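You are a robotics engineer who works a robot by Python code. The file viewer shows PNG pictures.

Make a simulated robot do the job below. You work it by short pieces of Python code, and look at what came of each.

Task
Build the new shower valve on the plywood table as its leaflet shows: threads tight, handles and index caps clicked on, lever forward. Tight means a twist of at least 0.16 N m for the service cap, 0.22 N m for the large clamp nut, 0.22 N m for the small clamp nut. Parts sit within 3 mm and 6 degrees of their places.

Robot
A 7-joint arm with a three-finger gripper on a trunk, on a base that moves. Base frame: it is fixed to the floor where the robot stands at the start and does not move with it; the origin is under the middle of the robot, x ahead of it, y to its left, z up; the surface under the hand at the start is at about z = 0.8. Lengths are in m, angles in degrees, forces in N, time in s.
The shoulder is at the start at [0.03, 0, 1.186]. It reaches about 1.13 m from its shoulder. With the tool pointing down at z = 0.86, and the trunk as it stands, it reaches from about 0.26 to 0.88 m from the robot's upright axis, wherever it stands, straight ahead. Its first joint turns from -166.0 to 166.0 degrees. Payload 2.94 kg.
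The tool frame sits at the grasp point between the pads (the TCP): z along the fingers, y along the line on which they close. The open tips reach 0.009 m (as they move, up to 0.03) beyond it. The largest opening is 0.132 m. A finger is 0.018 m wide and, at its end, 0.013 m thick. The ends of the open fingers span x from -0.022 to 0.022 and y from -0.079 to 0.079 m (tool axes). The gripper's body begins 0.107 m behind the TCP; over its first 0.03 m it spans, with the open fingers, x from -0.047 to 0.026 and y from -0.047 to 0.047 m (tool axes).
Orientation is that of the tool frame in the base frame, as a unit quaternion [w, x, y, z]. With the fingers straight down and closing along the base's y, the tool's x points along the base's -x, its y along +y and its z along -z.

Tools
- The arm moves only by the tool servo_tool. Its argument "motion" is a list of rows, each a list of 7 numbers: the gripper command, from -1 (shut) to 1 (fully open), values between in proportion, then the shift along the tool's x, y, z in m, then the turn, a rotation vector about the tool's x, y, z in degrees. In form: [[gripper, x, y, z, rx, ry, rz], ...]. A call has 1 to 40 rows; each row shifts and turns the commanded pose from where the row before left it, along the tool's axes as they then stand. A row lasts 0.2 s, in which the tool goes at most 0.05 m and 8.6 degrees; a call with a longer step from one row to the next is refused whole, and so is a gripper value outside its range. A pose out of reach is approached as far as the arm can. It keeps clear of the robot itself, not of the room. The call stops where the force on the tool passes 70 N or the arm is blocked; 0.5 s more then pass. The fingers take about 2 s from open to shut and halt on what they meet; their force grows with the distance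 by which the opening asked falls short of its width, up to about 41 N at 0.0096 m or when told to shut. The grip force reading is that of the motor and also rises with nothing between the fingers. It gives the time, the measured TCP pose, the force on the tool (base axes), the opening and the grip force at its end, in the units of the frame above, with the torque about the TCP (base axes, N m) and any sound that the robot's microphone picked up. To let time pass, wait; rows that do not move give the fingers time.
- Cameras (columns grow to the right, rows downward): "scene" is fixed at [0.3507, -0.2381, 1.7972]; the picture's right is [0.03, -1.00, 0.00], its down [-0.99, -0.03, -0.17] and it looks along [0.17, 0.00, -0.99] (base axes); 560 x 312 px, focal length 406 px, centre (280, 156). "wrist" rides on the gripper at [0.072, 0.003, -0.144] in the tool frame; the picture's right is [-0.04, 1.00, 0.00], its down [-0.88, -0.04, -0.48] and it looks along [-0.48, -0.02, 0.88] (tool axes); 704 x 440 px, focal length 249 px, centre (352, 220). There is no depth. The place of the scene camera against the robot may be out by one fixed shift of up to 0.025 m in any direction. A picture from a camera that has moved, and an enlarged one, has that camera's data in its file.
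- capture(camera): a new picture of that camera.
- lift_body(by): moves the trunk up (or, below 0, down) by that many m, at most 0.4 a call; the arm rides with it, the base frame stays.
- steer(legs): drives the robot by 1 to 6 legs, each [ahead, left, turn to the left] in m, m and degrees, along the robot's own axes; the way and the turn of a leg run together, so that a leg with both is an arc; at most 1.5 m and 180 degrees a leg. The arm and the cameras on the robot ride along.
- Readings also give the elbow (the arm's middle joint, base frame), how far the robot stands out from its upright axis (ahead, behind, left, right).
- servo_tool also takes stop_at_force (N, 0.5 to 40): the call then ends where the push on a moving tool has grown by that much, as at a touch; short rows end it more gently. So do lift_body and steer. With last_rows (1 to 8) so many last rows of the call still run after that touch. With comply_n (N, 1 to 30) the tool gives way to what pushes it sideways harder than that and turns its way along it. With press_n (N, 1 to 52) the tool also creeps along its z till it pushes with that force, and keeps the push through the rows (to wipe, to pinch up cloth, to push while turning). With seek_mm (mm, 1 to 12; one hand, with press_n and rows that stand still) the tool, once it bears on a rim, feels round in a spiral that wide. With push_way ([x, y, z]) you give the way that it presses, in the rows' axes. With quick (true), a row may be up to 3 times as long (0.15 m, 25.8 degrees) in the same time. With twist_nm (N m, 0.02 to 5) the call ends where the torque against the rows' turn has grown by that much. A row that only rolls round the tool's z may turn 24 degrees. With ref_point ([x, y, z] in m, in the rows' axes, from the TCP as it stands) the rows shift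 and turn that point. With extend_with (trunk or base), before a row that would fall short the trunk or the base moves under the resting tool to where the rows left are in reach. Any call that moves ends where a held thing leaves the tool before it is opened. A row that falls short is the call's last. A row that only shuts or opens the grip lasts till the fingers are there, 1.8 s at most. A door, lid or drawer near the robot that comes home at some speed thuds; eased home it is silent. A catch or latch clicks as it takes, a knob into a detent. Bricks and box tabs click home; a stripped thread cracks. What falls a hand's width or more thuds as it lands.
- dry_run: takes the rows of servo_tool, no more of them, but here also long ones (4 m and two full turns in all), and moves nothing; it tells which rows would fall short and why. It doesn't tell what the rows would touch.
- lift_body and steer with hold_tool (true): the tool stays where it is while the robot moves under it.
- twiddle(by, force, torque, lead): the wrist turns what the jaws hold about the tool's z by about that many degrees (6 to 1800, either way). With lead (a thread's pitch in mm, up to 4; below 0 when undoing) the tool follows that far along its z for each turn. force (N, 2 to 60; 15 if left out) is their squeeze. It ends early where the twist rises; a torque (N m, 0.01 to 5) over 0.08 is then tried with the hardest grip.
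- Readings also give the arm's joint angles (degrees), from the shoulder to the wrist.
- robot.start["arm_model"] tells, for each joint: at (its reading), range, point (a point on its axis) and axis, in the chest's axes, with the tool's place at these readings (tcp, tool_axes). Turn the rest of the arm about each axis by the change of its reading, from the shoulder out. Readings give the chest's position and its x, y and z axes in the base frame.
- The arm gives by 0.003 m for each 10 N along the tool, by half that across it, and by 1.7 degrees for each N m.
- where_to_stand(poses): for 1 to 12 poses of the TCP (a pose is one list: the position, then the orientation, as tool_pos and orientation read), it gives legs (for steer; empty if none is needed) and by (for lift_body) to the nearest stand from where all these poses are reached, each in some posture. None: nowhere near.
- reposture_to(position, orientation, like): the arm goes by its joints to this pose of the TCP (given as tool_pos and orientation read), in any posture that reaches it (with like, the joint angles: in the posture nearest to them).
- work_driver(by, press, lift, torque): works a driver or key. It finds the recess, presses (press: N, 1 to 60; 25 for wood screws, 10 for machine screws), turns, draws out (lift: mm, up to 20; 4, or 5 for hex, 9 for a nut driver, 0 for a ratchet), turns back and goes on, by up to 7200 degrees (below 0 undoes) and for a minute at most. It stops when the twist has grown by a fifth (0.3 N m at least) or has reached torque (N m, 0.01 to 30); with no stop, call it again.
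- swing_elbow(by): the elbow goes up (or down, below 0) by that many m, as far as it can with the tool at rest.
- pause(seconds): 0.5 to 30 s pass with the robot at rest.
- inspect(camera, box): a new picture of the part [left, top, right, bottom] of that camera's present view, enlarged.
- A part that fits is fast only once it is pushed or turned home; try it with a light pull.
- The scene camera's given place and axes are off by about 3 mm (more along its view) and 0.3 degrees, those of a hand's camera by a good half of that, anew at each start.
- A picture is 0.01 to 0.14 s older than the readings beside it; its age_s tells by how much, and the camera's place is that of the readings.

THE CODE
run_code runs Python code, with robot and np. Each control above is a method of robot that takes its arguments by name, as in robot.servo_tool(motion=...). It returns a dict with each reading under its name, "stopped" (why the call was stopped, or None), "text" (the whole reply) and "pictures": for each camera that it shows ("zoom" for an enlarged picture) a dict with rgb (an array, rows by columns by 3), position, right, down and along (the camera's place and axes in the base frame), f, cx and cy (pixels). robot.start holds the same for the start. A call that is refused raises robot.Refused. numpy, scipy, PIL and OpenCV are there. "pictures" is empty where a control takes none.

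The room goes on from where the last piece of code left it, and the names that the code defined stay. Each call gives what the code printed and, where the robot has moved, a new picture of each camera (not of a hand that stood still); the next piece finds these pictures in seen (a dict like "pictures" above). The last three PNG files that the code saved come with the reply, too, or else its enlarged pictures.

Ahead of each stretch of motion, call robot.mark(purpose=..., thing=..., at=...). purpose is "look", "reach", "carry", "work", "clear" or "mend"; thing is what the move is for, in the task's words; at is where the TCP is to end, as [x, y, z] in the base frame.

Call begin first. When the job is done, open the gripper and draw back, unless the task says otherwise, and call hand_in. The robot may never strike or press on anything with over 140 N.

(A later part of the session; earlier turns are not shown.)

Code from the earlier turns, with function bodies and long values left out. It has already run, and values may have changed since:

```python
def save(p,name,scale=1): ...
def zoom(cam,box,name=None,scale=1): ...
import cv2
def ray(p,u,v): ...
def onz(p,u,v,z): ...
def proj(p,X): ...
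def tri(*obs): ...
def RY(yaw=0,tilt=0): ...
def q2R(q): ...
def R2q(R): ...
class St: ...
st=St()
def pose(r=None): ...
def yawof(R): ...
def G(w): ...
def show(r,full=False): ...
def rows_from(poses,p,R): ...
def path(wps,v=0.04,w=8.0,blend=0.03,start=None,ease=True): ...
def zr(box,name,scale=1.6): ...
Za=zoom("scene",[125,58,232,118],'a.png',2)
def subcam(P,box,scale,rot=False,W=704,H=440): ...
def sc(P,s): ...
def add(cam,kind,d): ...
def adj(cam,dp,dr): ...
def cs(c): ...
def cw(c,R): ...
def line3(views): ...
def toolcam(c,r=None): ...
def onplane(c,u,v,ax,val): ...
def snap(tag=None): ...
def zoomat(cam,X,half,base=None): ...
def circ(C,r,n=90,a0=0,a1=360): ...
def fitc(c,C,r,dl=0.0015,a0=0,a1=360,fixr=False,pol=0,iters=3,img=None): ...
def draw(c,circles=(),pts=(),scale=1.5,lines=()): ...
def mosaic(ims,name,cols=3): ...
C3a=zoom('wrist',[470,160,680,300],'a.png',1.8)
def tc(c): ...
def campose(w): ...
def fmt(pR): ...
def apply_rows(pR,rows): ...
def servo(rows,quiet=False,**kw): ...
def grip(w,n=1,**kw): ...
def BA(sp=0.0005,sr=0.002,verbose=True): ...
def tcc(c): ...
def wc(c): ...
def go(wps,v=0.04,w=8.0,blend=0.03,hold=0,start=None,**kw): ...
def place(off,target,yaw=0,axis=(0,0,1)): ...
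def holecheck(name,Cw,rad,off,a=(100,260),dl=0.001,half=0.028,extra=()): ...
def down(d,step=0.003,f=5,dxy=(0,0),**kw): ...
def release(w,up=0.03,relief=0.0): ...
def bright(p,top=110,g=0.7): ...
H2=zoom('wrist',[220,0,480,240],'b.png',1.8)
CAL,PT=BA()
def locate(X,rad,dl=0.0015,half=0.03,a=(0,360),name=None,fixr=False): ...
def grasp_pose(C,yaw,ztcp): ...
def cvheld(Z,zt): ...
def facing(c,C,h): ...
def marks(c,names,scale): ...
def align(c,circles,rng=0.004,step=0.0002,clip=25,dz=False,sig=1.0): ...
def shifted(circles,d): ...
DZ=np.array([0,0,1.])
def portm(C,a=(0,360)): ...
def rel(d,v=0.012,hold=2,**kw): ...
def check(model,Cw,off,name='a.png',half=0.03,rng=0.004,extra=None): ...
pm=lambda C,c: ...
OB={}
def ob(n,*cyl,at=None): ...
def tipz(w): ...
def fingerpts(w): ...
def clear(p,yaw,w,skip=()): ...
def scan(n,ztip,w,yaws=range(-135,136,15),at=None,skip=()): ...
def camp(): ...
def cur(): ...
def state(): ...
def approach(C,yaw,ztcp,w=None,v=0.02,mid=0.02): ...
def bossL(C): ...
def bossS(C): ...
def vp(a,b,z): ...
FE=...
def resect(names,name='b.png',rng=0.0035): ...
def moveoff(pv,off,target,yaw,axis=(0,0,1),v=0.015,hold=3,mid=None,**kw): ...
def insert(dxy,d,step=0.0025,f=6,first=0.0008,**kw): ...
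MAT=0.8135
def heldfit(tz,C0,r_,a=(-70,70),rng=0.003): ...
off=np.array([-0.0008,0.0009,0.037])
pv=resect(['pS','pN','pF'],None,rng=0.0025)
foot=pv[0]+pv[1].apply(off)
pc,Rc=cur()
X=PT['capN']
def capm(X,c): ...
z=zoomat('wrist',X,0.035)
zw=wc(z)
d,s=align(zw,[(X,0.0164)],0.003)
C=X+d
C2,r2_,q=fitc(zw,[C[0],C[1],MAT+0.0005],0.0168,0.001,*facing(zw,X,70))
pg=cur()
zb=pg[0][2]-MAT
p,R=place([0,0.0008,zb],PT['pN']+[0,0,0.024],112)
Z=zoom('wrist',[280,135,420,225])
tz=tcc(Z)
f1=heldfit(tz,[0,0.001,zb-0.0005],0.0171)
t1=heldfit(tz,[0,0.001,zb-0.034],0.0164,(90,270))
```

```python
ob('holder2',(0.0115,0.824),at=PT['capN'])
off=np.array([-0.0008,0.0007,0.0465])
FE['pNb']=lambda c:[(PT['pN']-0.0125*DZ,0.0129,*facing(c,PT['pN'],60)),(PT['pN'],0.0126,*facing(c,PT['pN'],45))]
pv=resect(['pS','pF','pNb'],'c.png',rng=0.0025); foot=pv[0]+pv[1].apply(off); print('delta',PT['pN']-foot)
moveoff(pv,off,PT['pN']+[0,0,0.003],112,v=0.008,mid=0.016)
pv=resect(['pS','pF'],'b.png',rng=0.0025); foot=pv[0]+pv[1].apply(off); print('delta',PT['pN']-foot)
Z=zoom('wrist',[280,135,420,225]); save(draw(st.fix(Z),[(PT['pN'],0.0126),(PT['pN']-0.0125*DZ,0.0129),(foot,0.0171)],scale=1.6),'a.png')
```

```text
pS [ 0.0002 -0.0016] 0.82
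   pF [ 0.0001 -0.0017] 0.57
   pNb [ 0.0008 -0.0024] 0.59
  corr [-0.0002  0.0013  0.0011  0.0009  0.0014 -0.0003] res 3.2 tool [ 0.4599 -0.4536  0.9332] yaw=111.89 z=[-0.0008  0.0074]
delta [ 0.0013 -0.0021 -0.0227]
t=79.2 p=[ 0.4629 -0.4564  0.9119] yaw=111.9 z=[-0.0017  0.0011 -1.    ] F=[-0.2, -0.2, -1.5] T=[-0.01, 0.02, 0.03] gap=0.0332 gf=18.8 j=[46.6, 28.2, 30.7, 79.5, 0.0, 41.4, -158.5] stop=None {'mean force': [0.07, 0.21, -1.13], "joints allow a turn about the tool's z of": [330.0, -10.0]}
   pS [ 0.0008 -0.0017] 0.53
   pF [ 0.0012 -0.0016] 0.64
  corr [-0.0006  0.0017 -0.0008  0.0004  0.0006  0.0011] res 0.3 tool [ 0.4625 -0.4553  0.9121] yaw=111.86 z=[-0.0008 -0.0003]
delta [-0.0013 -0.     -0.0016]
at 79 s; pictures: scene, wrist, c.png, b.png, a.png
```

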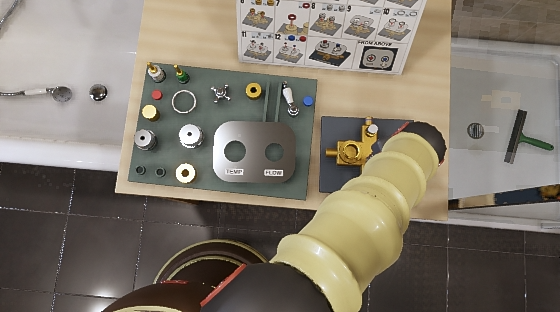

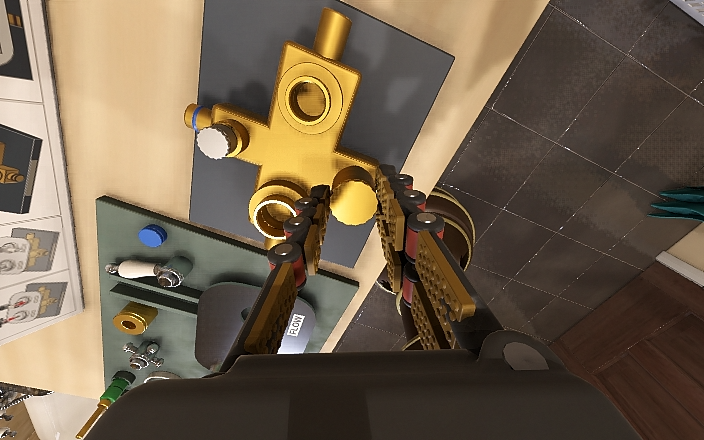

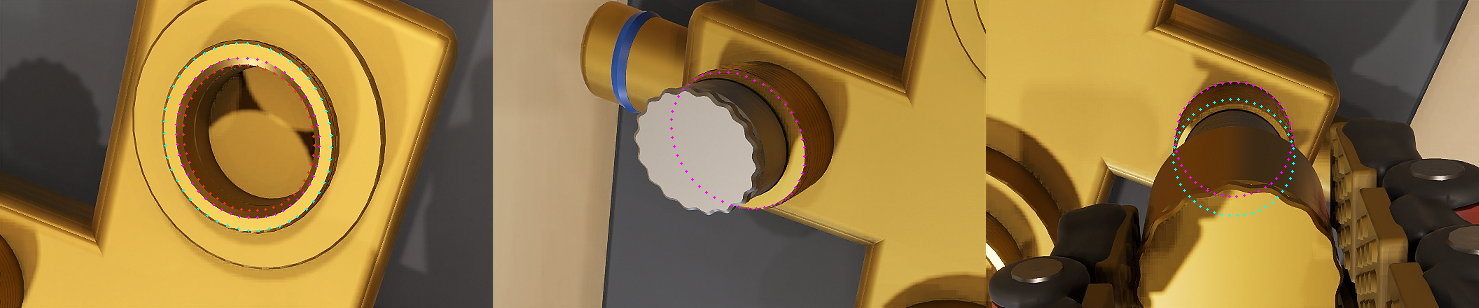

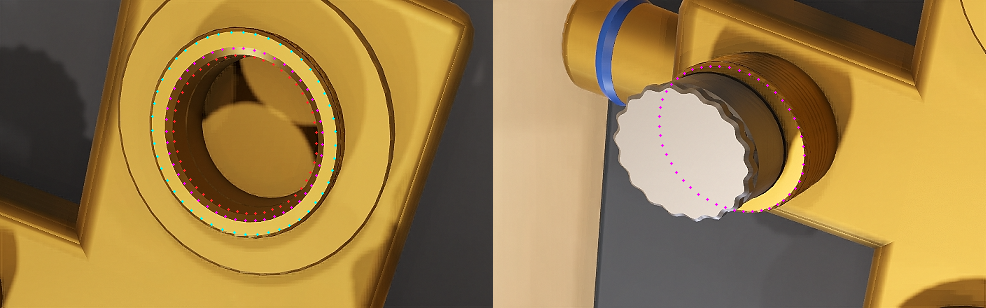

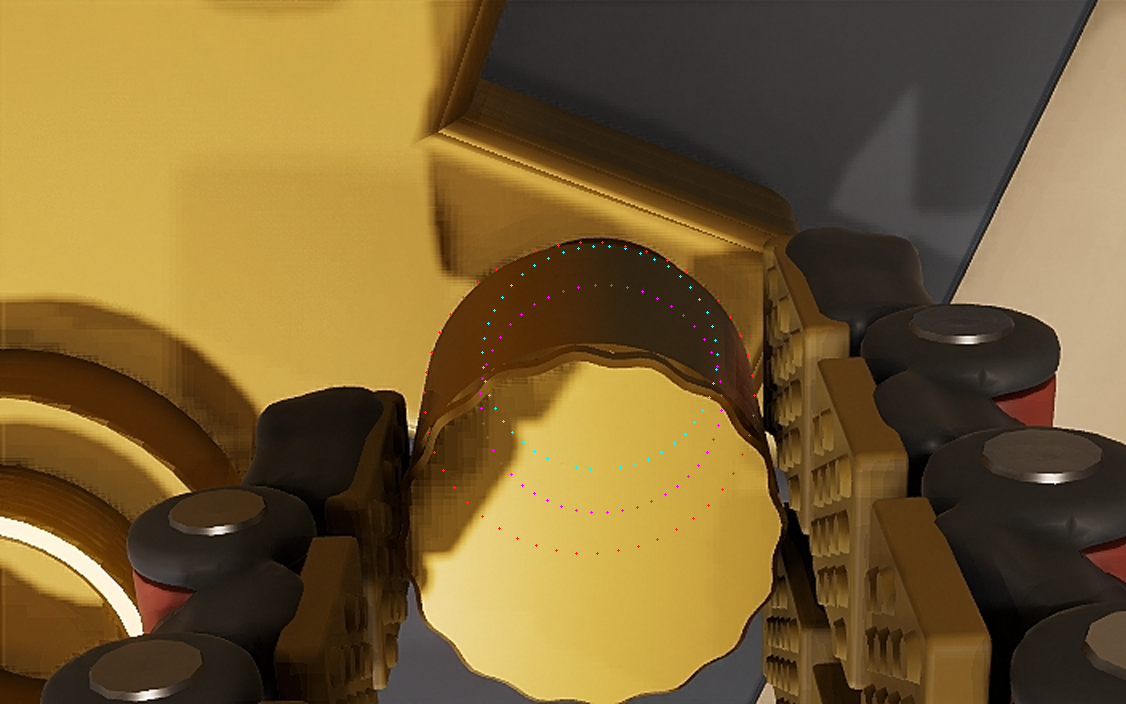

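```python
FE['pNb']=lambda c:[(PT['pN']-0.014*DZ,0.0129,*facing(c,PT['pN'],60)),(PT['pN'],0.0126,*facing(c,PT['pN'],45))]
insert((-0.0012,0.0),0.012,step=0.002,f=6,first=0.0003)
pv=resect(['pS','pF'],None,rng=0.0025); foot=pv[0]+pv[1].apply(off); print('foot',foot,'delta',PT['pN']-foot)
Z=zoom('wrist',[280,135,420,225]); save(draw(st.fix(Z),[(PT['pN'],0.0126),(foot,0.0171)],scale=1.6),'a.png')
rows=[[st.g,0,0,0,0,0,16]]*20
print(robot.dry_run(motion=rows)['text'])
```

```text
t=81.2 p=[ 0.4611 -0.4549  0.9019] yaw=111.9 z=[-0.0033  0.0022 -1.    ] F=[-0.3, 0.3, 0.3] T=[0.05, 0.02, -0.02] gap=0.0332 gf=19.0 j=[46.7, 28.9, 31.1, 79.4, 0.1, 40.6, -158.7] stop=stopped in row 7: the force on the tool changed by as much as was asked; the commanded pose now lies on the row's line, as far along as the tool got {"joints allow a turn about the tool's z of": [330.0, -10.0], 'stopped in row 7': "the force on the tool changed by as much as was asked; the commanded pose now lies on the row's line, as far along as the tool got"}
   pS [-0.0007 -0.0009] 0.75
   pF [-0.0006 -0.0009] 0.65
  corr [ 0.0006  0.0009 -0.0001  0.0003 -0.0001  0.0005] res 0.2 tool [ 0.4613 -0.455   0.9022] yaw=111.91 z=[-0.0015  0.0022]
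foot [ 0.4603 -0.4544  0.8557] delta [-0.0001 -0.0004  0.0083]
every row is in reach
at 81 s; pictures: scene, wrist, a.png
```

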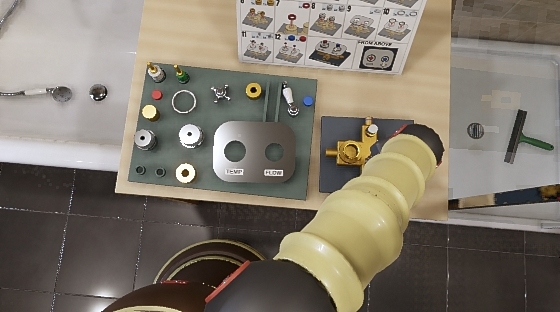

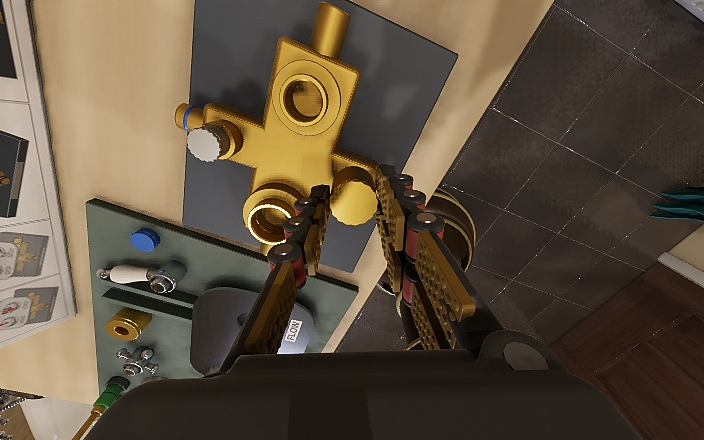

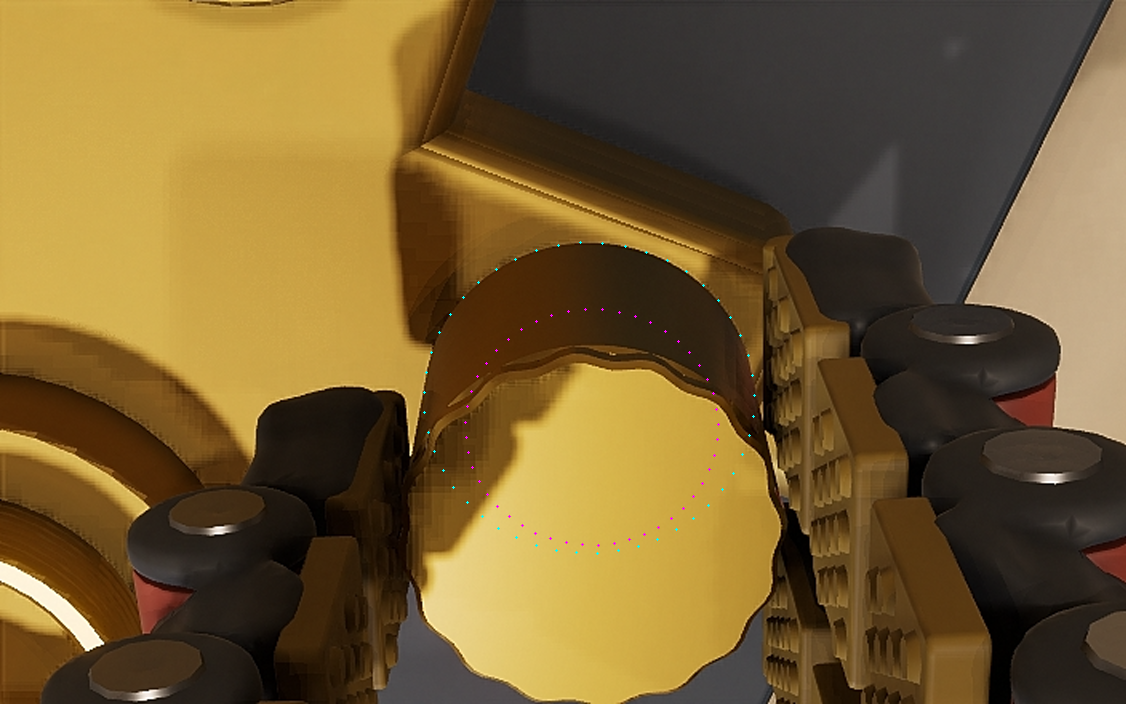

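```python
robot.mark(purpose="work",thing="first service cap",at=list(map(float,cur()[0]-[0,0,0.003])))
rows=[[st.g,0,0,0,0,0,6]]+[[st.g,0,0,0,0,0,12]]*16+[[st.g,0,0,0,0,0,6]]*20
r=servo(rows,press_n=5,twist_nm=0.12); print(r['text'])
Z=zoom('wrist',[280,135,420,225],'a.png',1.5)
```

```text
t=89.1 p=[ 0.4607 -0.455   0.9009] yaw=154.0 z=[-0.0058  0.0014 -1.    ] F=[-3.5, 3.9, 5.0] T=[0.15, 0.01, 0.02] gap=0.0332 gf=18.9 j=[46.6, 29.1, 31.3, 79.0, -0.3, 40.6, 159.6] stop=None {"joints allow a turn about the tool's z of": [10.0, -330.0]}
t: 89.1
tool_pos: [0.4607, -0.455, 0.9009]
orientation: [0.0, 0.974, -0.225, -0.003]
wrist_force: [-3.5, 3.9, 5.0]
ft_torque: [0.15, 0.01, 0.02]
finger_gap: 0.0332
grasp_force: 18.9
joint angles: [46.6, 29.1, 31.3, 79.0, -0.3, 40.6, 159.6]
elbow: [0.2542, -0.2359, 1.4604]
joints allow a turn about the tool's z of: [10.0, -330.0]
trunk travel left (down, up): [-0.253, 0.287]
robot x, y, heading: [-0.0008, 0.004, 0.0]
stands out: [0.551, 0.27, 0.271, 0.522]
chest position: [0.004, -0.0017, 1.1872]
chest axes: [[1.0, 0.0, -0.0031], [0.0, 1.0, 0.0019], [0.0031, -0.0019, 1.0]]
at 89 s; pictures: scene, wrist, a.png
```

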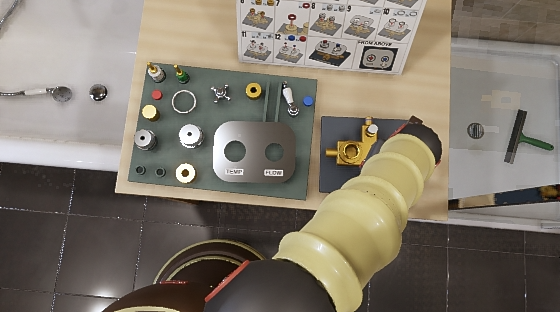

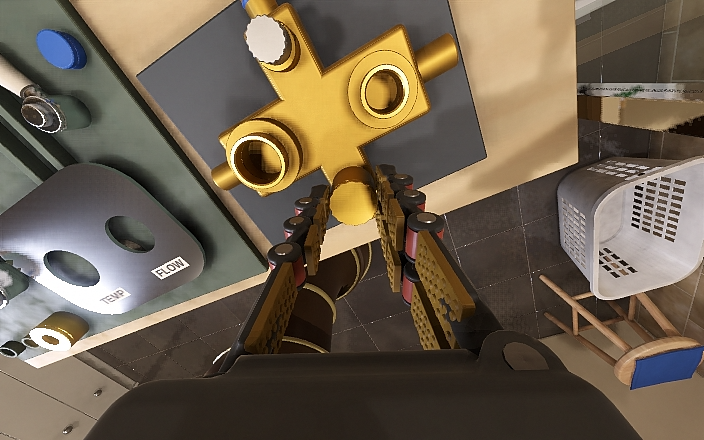

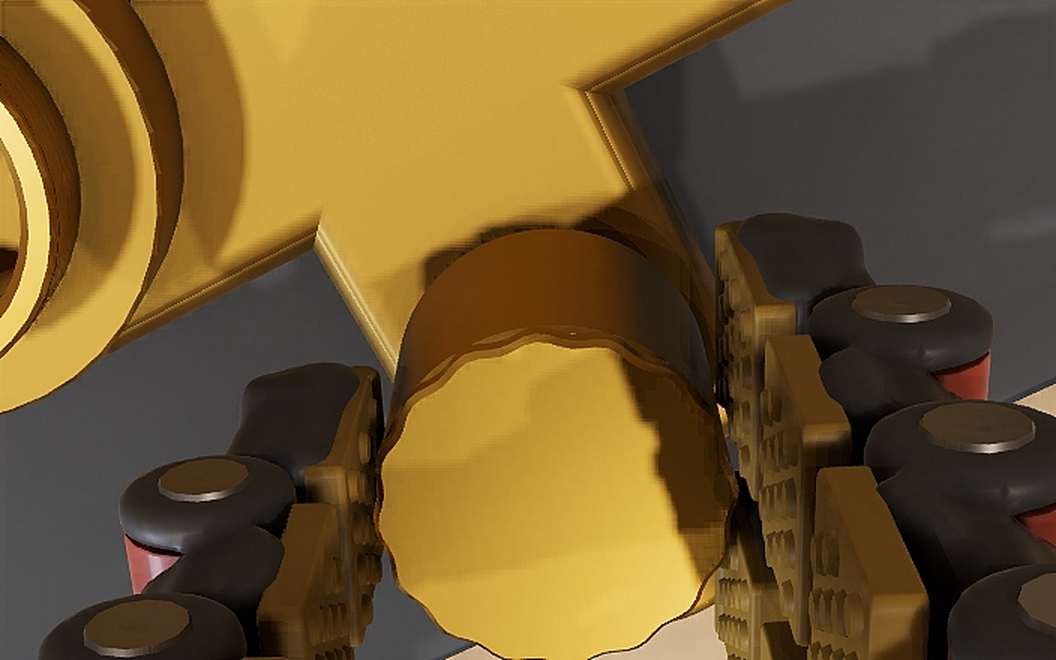

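```python
r=robot.twiddle(by=900,force=18,torque=0.23,lead=1.5); st.r=r; print(r['text'])
st.g=G(r['finger_gap'])
Z=zoom('wrist',[280,135,420,225],'a.png',1.5)
```

```text
t: 155.1
tool_pos: [0.4603, -0.4567, 0.8994]
orientation: [0.0, 0.055, 0.999, -0.005]
wrist_force: [0.0, -0.6, 0.2]
mean force: [-0.1, 0.03, -0.06]
ft_torque: [0.0, -0.02, 0.0]
finger_gap: 0.0503
grasp_force: 0.0
joint angles: [46.5, 28.2, 32.5, 79.0, -0.5, 39.6, -39.8]
elbow: [0.2505, -0.2331, 1.4573]
trunk travel left (down, up): [-0.253, 0.287]
robot x, y, heading: [-0.0008, 0.004, 0.0]
stands out: [0.527, 0.27, 0.27, 0.519]
chest position: [0.0048, -0.004, 1.1885]
chest axes: [[1.0, 0.0, -0.004], [0.0, 1.0, 0.0027], [0.004, -0.0027, 1.0]]
fingers rolled: 738.0
strokes: 7
stopped: the twist at the wrist rose to the torque asked for
at 155 s; pictures: scene, wrist, a.png
```

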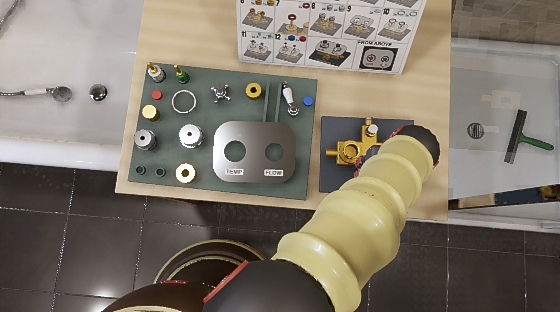

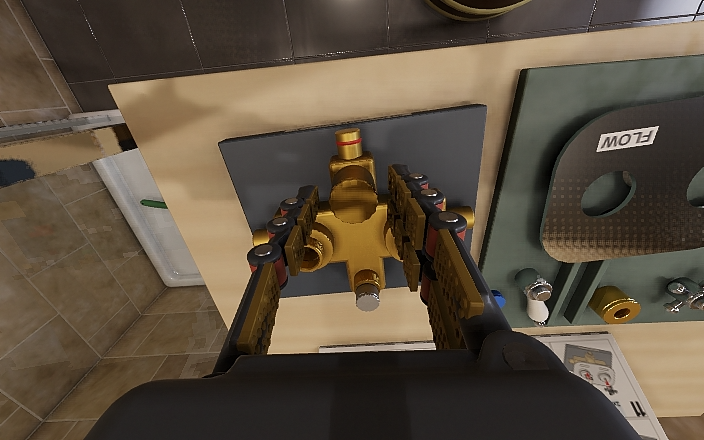

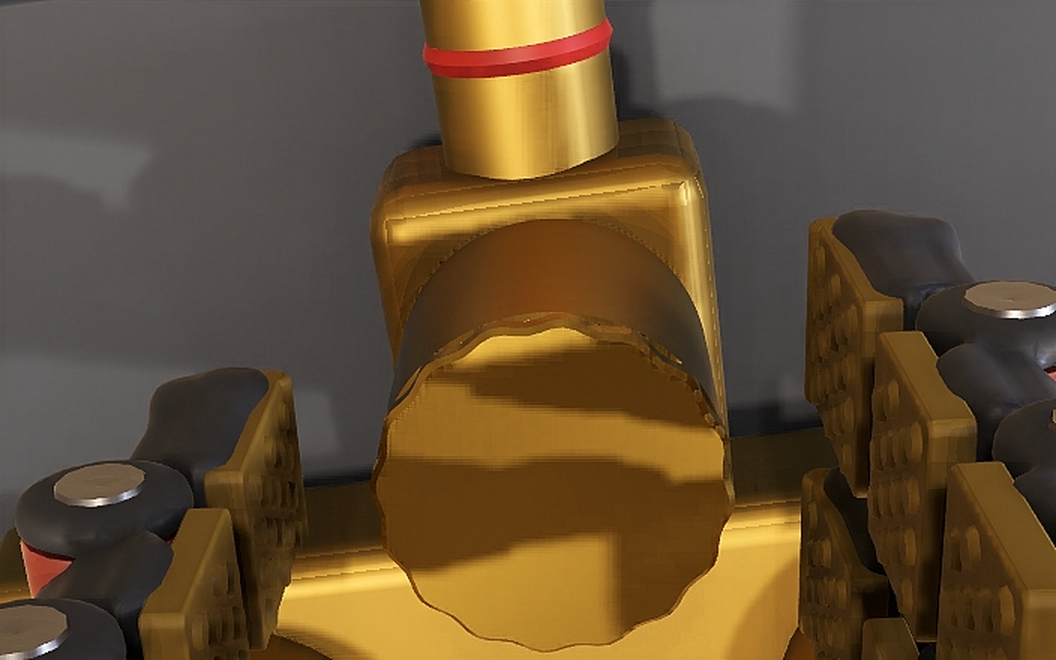

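```python
pc,Rc=cur()
X=PT['capF']; p,R=grasp_pose(X,-12,0.860)
print(clear(p,-12,0.046,('capF',)))
robot.mark(purpose="reach",thing="second service cap",at=list(map(float,p)))
go([(pc+[0,0,0.06],Rc,None),(p+[-0.01,-0.04,0.09],R,G(0.046)),(p+[0,0,0.07],R,None),(p+[0,0,0.045],R,None)],hold=3)
state()
z=zoomat('wrist',X,0.035); zw=wc(z); d,s=align(zw,[(X,0.0164),(np.array([X[0],X[1],MAT+0.0005]),0.0171,*facing(zw,X,70))],0.003); C=X+d; print(C,s)
save(draw(zw,[(C,0.0164),([C[0],C[1],MAT+0.0005],0.0171)],[X]),'a.png')
Sv=zoom('scene',[340,110,410,190]); c=cs(Sv)
save(draw(c,[(PT['pL'],0.0183),(PT['pS'],0.0144),(PT['pN']+[0,0,0.0213],0.0164),(PT['pF']+[0,0,0.016],0.0102)],scale=2),'b.png')
```

```text
(0.0209, 'ringL')
t=160.3 p=[0.6029 0.0784 0.9027] yaw=-11.9 z=[-0.0002 -0.002  -1.    ] F=[0.5, 0.8, 0.2] T=[0.0, 0.04, -0.02] gap=0.0459 gf=0.1 j=[-7.7, 21.8, 35.5, 86.3, -0.2, 36.2, 19.8] stop=None {'mean force': [0.06, -0.02, -0.44], "joints allow a turn about the tool's z of": [150.0, -190.0]}
cmd [0.6034 0.0773 0.905 ] yaw=-12.00 z=[0. 0.] | cam [0.6035 0.0776 0.9015] yaw=-11.85 z=[-0.0025 -0.0015] | fused [0.6032 0.078  0.9021] yaw=-11.89 z=[-0.0014 -0.0017]
[0.6043 0.0784 0.847 ] 0.3939127807066756
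at 160 s; pictures: scene, wrist, a.png, b.png
```

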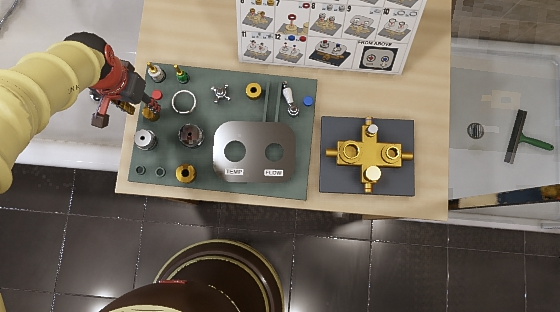

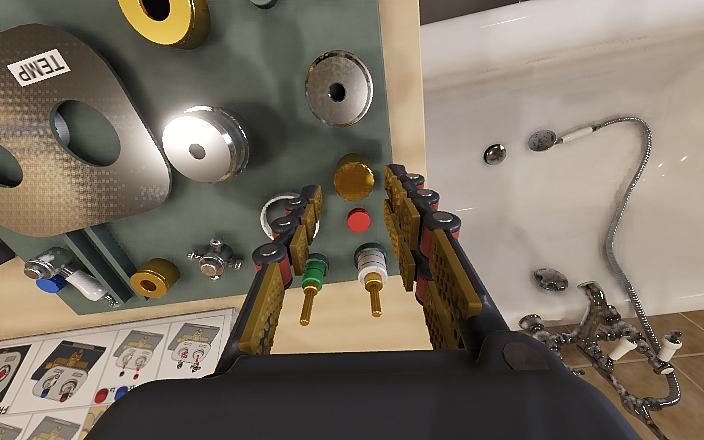

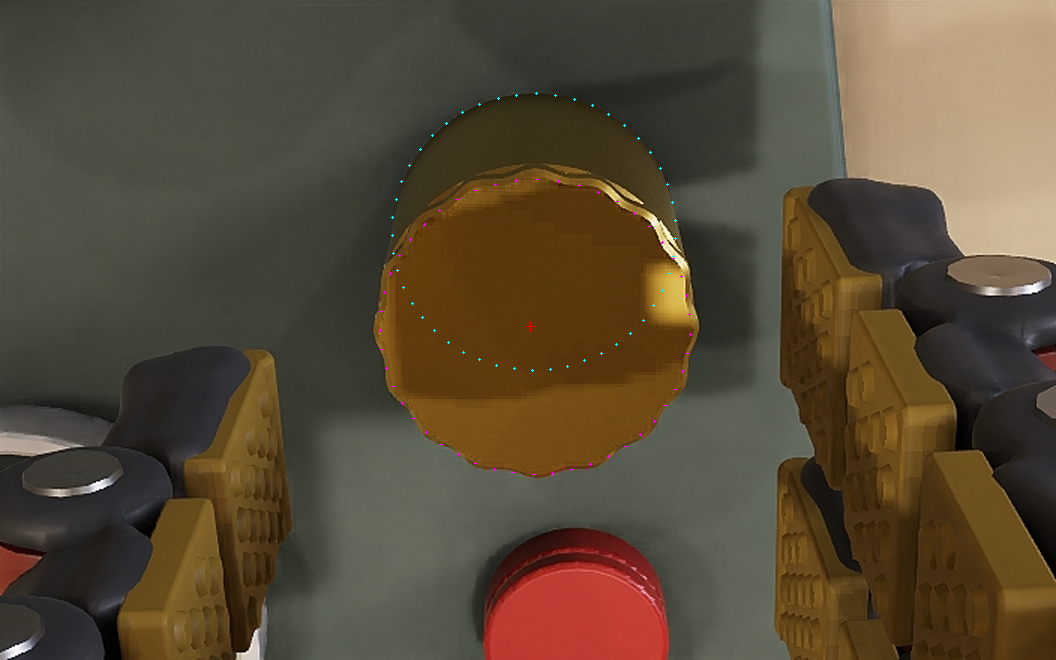

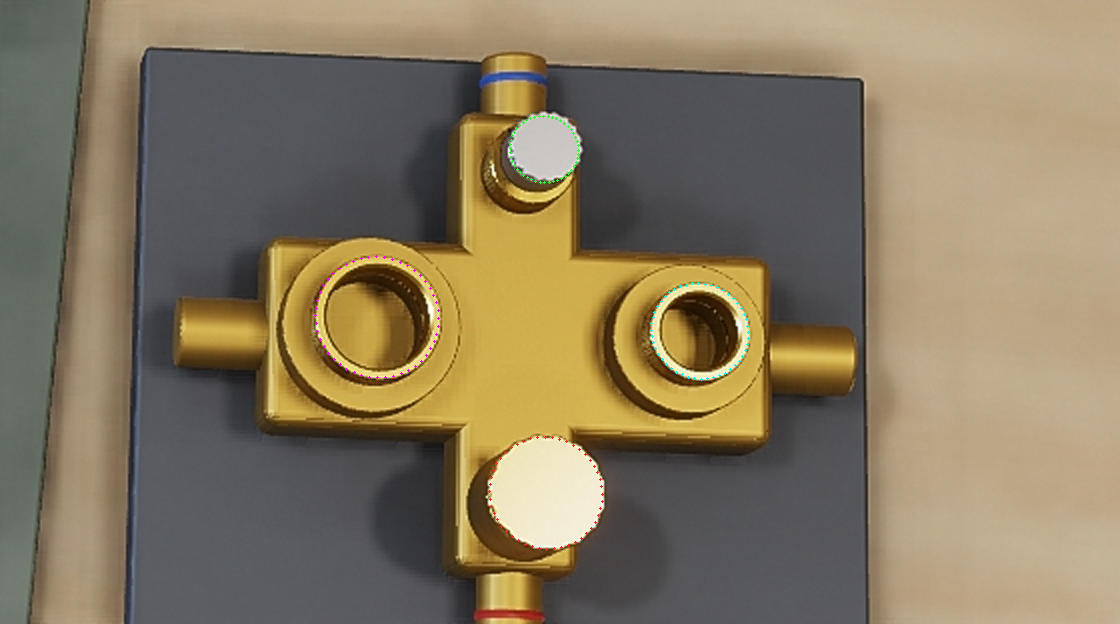

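```python
approach(C,-12,0.8605,0.044); state()
grip(0.028); pg=cur(); state()
zb=pg[0][2]-MAT; print('foot z in tool',zb)
p,R=place([0,0.0008,zb],PT['pF']+[0,0,0.024],120)
robot.mark(purpose="carry",thing="second service cap",at=list(map(float,p-[0,0,0.032])))
go([(pg[0]+[0,0,0.09],None,None),(p+[0.0,0.05,0.025],R,None),(p+[0,0,0.012],R,None),(p,R,None)],hold=3,start=pg)
state(); OB.pop('capF')
Z=zoom('wrist',[280,135,420,225]); tz=tcc(Z)
f1=heldfit(tz,[0,0.001,zb-0.0005],0.0171); t1=heldfit(tz,[0,0.001,zb-0.034],0.0164,(90,270))
save(draw(tz,[(f1,0.0171),(t1,0.0164)],scale=1.6),'a.png')
```

```text
t=161.7 p=[0.603  0.077  0.8624] yaw=-11.9 z=[ 0.0024  0.0038 -1.    ] F=[0.1, 0.2, 0.7] T=[0.02, 0.0, 0.03] gap=0.0442 gf=0.0 j=[-7.5, 25.3, 37.0, 84.8, 0.4, 32.6, 19.1] stop=None {"joints allow a turn about the tool's z of": [150.0, -190.0]}
cmd [0.6038 0.078  0.8605] yaw=-12.00 z=[-0. -0.] | cam [0.6027 0.0773 0.8619] yaw=-11.89 z=[-0.003   0.0018] | fused [0.6028 0.0771 0.8621] yaw=-11.91 z=[-0.0003  0.0028]
t=162.7 p=[0.6035 0.0771 0.8615] yaw=-11.9 z=[ 0.0002  0.002  -1.    ] F=[0.9, 0.3, -0.7] T=[-0.01, -0.02, -0.02] gap=0.0331 gf=20.2 j=[-7.6, 25.4, 37.0, 84.7, 0.3, 32.7, 19.2] stop=None {'mean force': [-0.16, 0.3, 0.02], "joints allow a turn about the tool's z of": [150.0, -190.0]}
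cmd [0.6038 0.078  0.8605] yaw=-12.00 z=[-0. -0.] | cam [0.6029 0.0772 0.8613] yaw=-11.88 z=[-0.0044  0.0005] | fused [0.6032 0.0772 0.8614] yaw=-11.91 z=[-0.0021  0.0013]
foot z in tool 0.04789148349138406
t=168.7 p=[ 0.5637 -0.4549  0.9393] yaw=119.7 z=[ 0.0079 -0.0023 -1.    ] F=[0.5, 0.1, -0.9] T=[-0.01, 0.0, -0.01] gap=0.0331 gf=19.8 j=[40.6, 35.6, 26.0, 67.7, 0.1, 50.0, -160.5] stop=None {'mean force': [-0.1, -0.29, -1.24], "joints allow a turn about the tool's z of": [330.0, -10.0]}
cmd [ 0.5649 -0.4567  0.9359] yaw=120.00 z=[ 0. -0.] | cam [ 0.5624 -0.4553  0.9387] yaw=119.78 z=[ 0.0075 -0.0077] | fused [ 0.5631 -0.4551  0.939 ] yaw=119.76 z=[ 0.0077 -0.005 ]
held [-0.0005  0.0009  0.0474] 0.66
held [-0.0004  0.0007  0.0139] 0.84
at 169 s; pictures: scene, wrist, a.png
```

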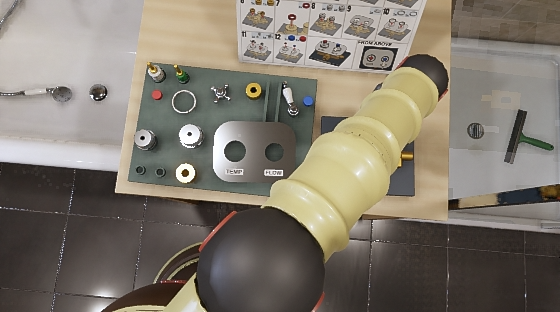

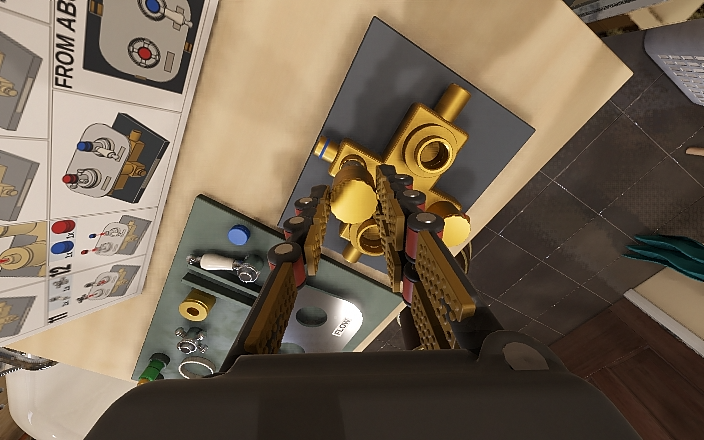

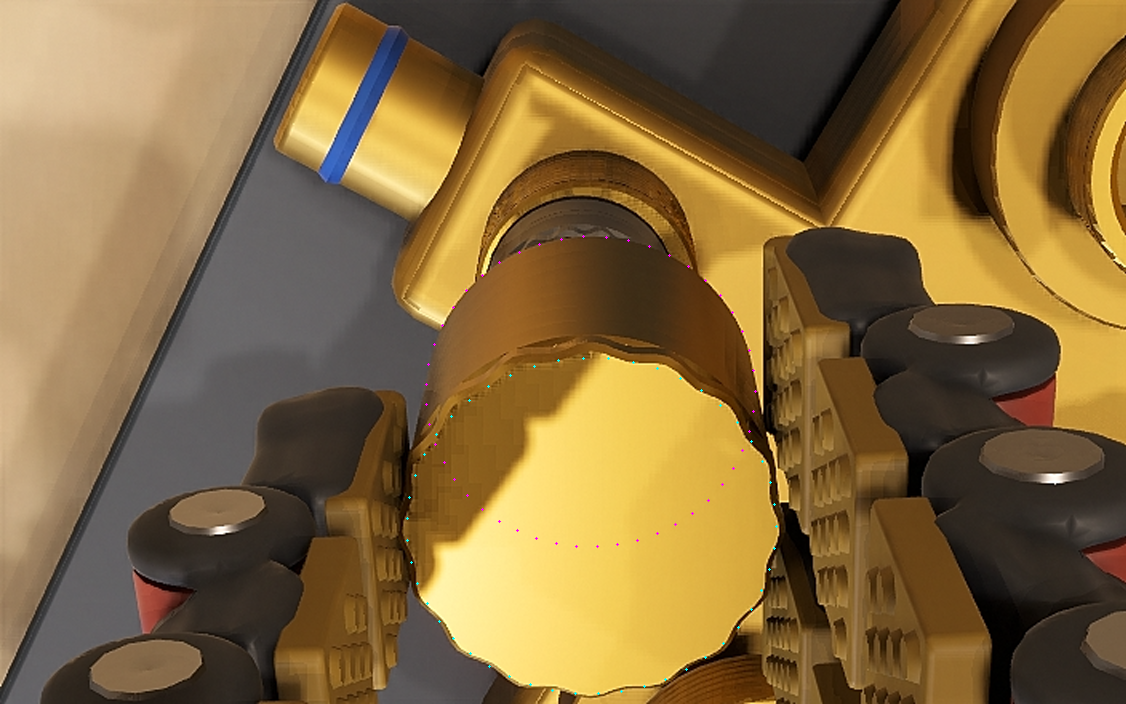

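```python
off=np.array([-0.0005,0.0008,0.0479])
FE['pFb']=lambda c:[(PT['pF']-0.014*DZ,0.0129,*facing(c,PT['pF'],60)),(PT['pF'],0.0126,*facing(c,PT['pF'],60))]
pv=resect(['pS','pFb'],'c.png',rng=0.0025); foot=pv[0]+pv[1].apply(off); print('delta',PT['pF']-foot)
moveoff(pv,off,PT['pF']+[0,0,0.005],120,v=0.008,mid=0.014)
pv=resect(['pS'],'b.png',rng=0.0025); foot=pv[0]+pv[1].apply(off); print('delta',PT['pF']-foot)
Z=zoom('wrist',[280,135,420,225]); save(draw(st.fix(Z),[(PT['pF'],0.0126),(PT['pF']-0.014*DZ,0.0129),(foot,0.0171)],scale=1.6),'a.png')
```

```text
pS [-0.0008 -0.0005] 0.85
   pFb [-0.0006 -0.0009] 0.54
  corr [ 0.0007  0.0005  0.0002  0.001  -0.0004  0.0012] res 1.2 tool [ 0.5631 -0.4547  0.9389] yaw=119.85 z=[ 0.0079 -0.0067]
delta [ 0.0016 -0.0022 -0.027 ]
t=170.4 p=[ 0.5649 -0.4581  0.9157] yaw=119.7 z=[-0.0032  0.0065 -1.    ] F=[1.1, 0.3, -1.4] T=[0.03, 0.01, -0.01] gap=0.0331 gf=20.4 j=[40.7, 38.2, 26.0, 66.1, 0.2, 49.7, -160.6] stop=None {'mean force': [-0.52, -0.11, -1.15], "joints allow a turn about the tool's z of": [330.0, -10.0]}
   pS [ 0.0008 -0.0029] 0.78
  corr [-0.0005  0.0027  0.0004  0.0006  0.0003 -0.0002] res 0.1 tool [ 0.5661 -0.4575  0.9164] yaw=119.64 z=[-0.0044  0.0033]
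delta [-0.0008  0.0002 -0.0045]
at 170 s; pictures: scene, wrist, c.png, b.png, a.png
```

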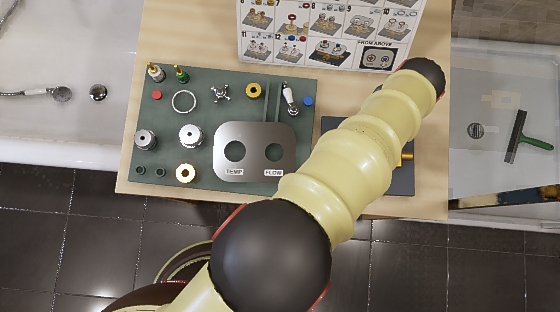

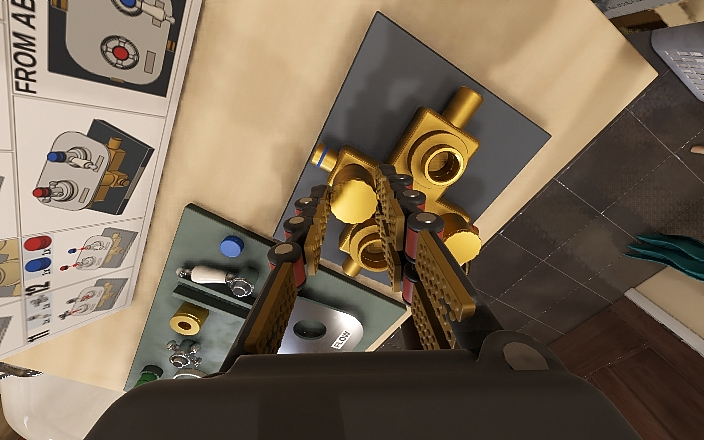

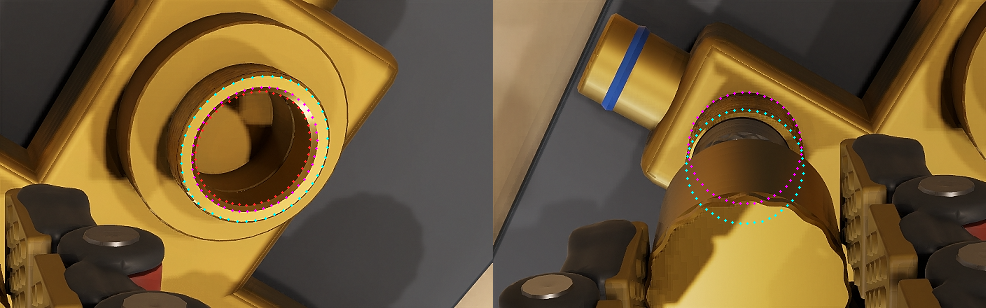

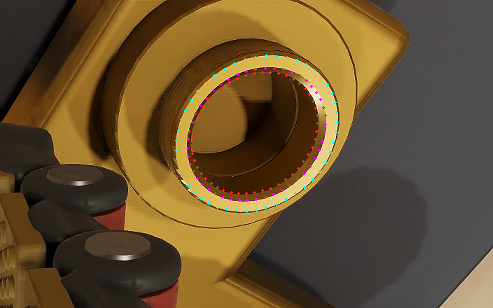

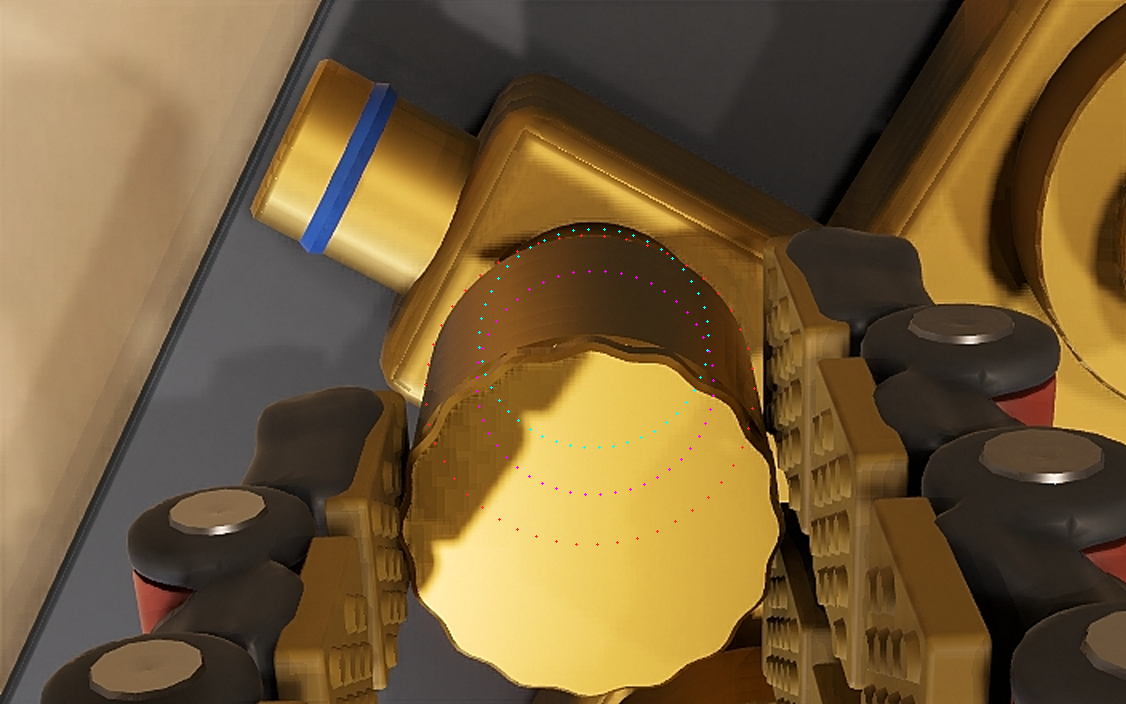

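```python
insert((-0.0004,-0.0001),0.016,step=0.002,f=6,first=0.001)
pv=resect(['pS'],None,rng=0.003); foot=pv[0]+pv[1].apply(off); print('foot',foot,'delta',PT['pF']-foot)
print(robot.dry_run(motion=[[st.g,0,0,0,0,0,16]]*20)['text'])
```

```text
t=172.9 p=[ 0.5653 -0.4579  0.9048] yaw=119.7 z=[-0.0032  0.0065 -1.    ] F=[-0.9, 0.3, 0.2] T=[0.01, -0.02, 0.04] gap=0.0331 gf=20.3 j=[40.7, 39.1, 26.3, 65.8, 0.3, 48.8, -160.7] stop=stopped in row 9: the force on the tool changed by as much as was asked; the commanded pose now lies on the row's line, as far along as the tool got {"joints allow a turn about the tool's z of": [330.0, -10.0], 'stopped in row 9': "the force on the tool changed by as much as was asked; the commanded pose now lies on the row's line, as far along as the tool got"}
   pS [ 0.0011 -0.0016] 0.72
  corr [-0.0008  0.0015  0.0005  0.0005  0.0004 -0.0002] res 0.1 tool [ 0.5655 -0.4572  0.9054] yaw=119.81 z=[-0.001   0.0047]
foot [ 0.5645 -0.457   0.8575] delta [-0.0003 -0.0001  0.0065]
every row is in reach
at 173 s; pictures: scene, wrist, 355_zoom.png
```

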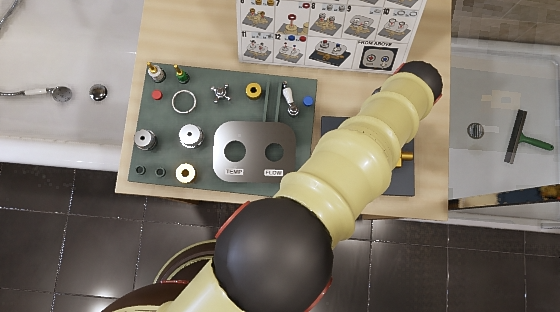

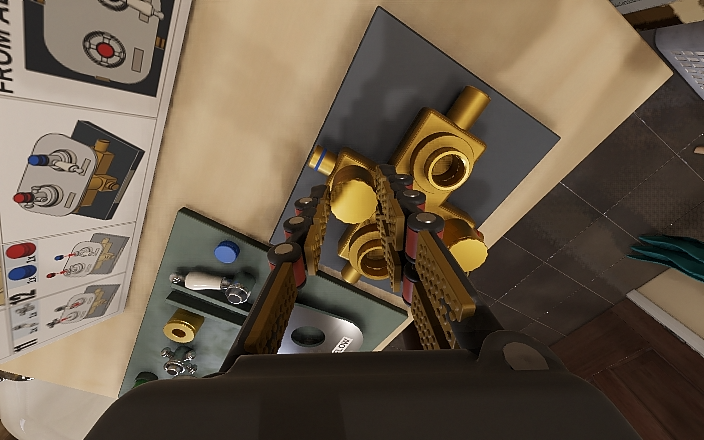

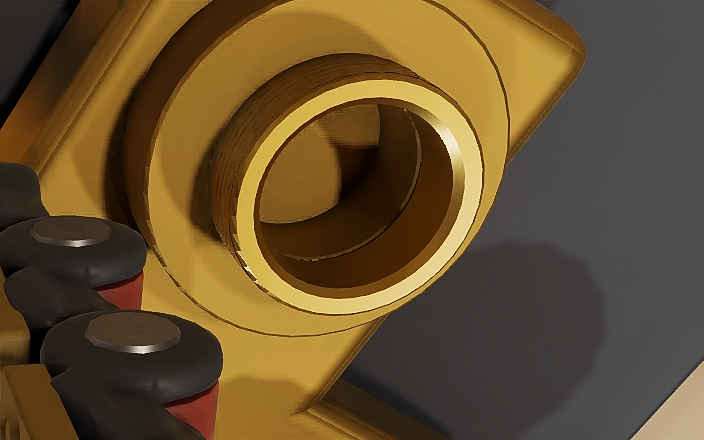

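```python
robot.mark(purpose="work",thing="second service cap",at=list(map(float,cur()[0]-[0,0,0.0045])))
rows=[[st.g,0,0,0,0,0,8]]+[[st.g,0,0,0,0,0,16]]*19+[[st.g,0,0,0,0,0,8]]
r=servo(rows,press_n=5,twist_nm=0.12)
if r['stopped'] is None:
    r=robot.twiddle(by=1000,force=18,torque=0.23,lead=1.5); st.r=r; print(r['text']); st.g=G(r['finger_gap'])
Z=zoom('wrist',[280,135,420,225],'a.png',1.5)
```

```text
t=177.6 p=[ 0.5658 -0.4589  0.902 ] yaw=159.6 z=[-0.0045  0.0089 -0.9999] F=[-0.1, 0.9, 2.1] T=[-0.01, 0.08, -0.02] gap=0.0331 gf=19.9 j=[40.7, 39.4, 26.0, 65.9, 0.4, 48.9, 159.4] stop=None {"joints allow a turn about the tool's z of": [10.0, -330.0]}
t: 244.2
tool_pos: [0.5648, -0.4581, 0.8993]
orientation: [0.0, 0.021, 1.0, 0.001]
wrist_force: [-0.7, -0.2, 0.1]
mean force: [-0.14, 0.15, 0.3]
ft_torque: [-0.03, -0.01, 0.01]
finger_gap: 0.0505
grasp_force: 0.0
joint angles: [40.7, 39.3, 26.5, 66.1, 0.2, 47.9, -38.6]
elbow: [0.3066, -0.2378, 1.4156]
trunk travel left (down, up): [-0.253, 0.287]
robot x, y, heading: [-0.0008, 0.004, 0.0]
stands out: [0.63, 0.27, 0.27, 0.524]
chest position: [0.0054, -0.0043, 1.1888]
chest axes: [[1.0, 0.0, -0.0049], [0.0, 1.0, 0.0028], [0.0049, -0.0028, 1.0]]
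fingers rolled: 738.0
strokes: 7
stopped: the twist at the wrist rose to the torque asked for
at 244 s; pictures: scene, wrist, a.png
```

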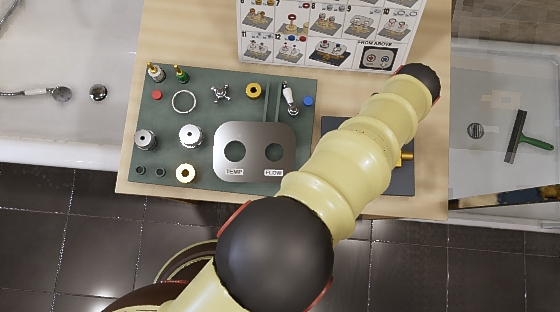

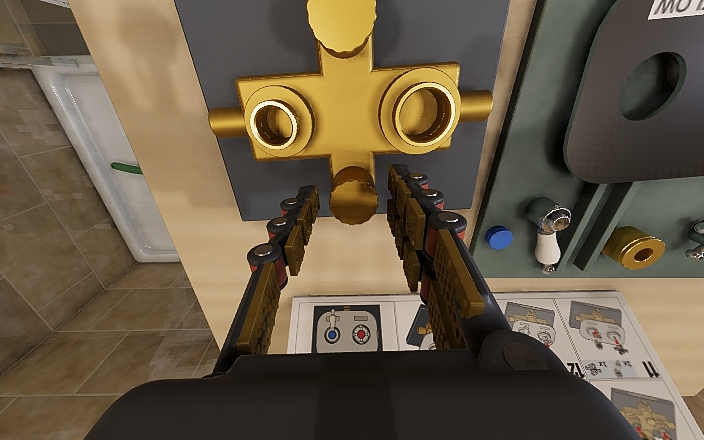

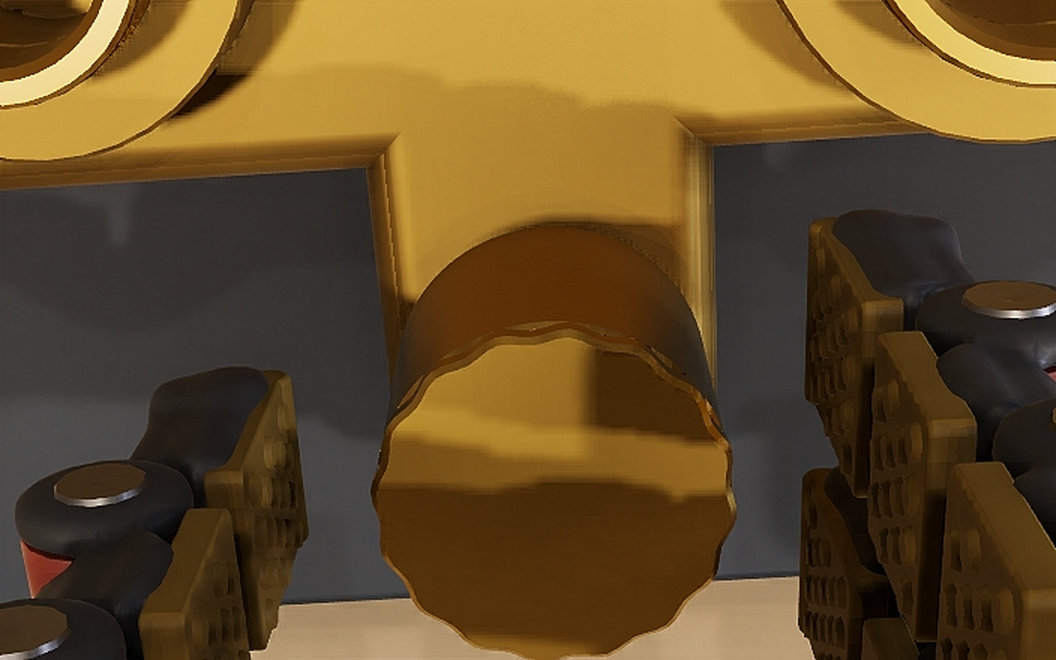

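```python
def topview(c,C,half,n=500):
    xs=np.linspace(half,-half,n); ys=np.linspace(half,-half,n)
    X,Y=np.meshgrid(xs,ys,indexing='ij'); P=np.stack([C[0]+X,C[1]+Y,np.full_like(X,C[2])],-1)
    u=proj(c,P.reshape(-1,3)).reshape(n,n,2).astype(np.float32)-0.5
    return cv2.remap(np.ascontiguousarray(c['rgb']).astype(np.uint8),u[...,0],u[...,1],cv2.INTER_CUBIC)
c7=st.ba(H2,'w7'); c3=st.ba(C3a,'w3')
ims=[topview(c7,PT['gtip'],0.007),topview(c7,PT['wtip'],0.007),topview(cs(Za),PT['gtip'],0.007),topview(cs(Za),PT['wtip'],0.007)]
mosaic(ims,'b.png',4)
def at(n,z): return np.array([PT[n][0],PT[n][1],z])
cir=[(at('wtip',0.8135+0.034),0.0146),(at('wtip',0.8135+0.036),0.013),(at('wtip',0.8135+0.045),0.0088),(at('wtip',0.8135+0.036),0.0088),(at('wtip',0.8135+0.009),0.02),(at('wtip',0.8135),0.02),
     (at('gtip',0.8135+0.034),0.0107),(at('gtip',0.8135+0.036),0.009),(at('gtip',0.8135+0.045),0.0065),(at('gtip',0.8135+0.036),0.0065),(at('gtip',0.8135+0.009),0.016),(at('gtip',0.8135),0.016)]
save(draw(c3,cir,scale=2),'a.png')
```

```text
at 244 s; pictures: b.png, a.png
```

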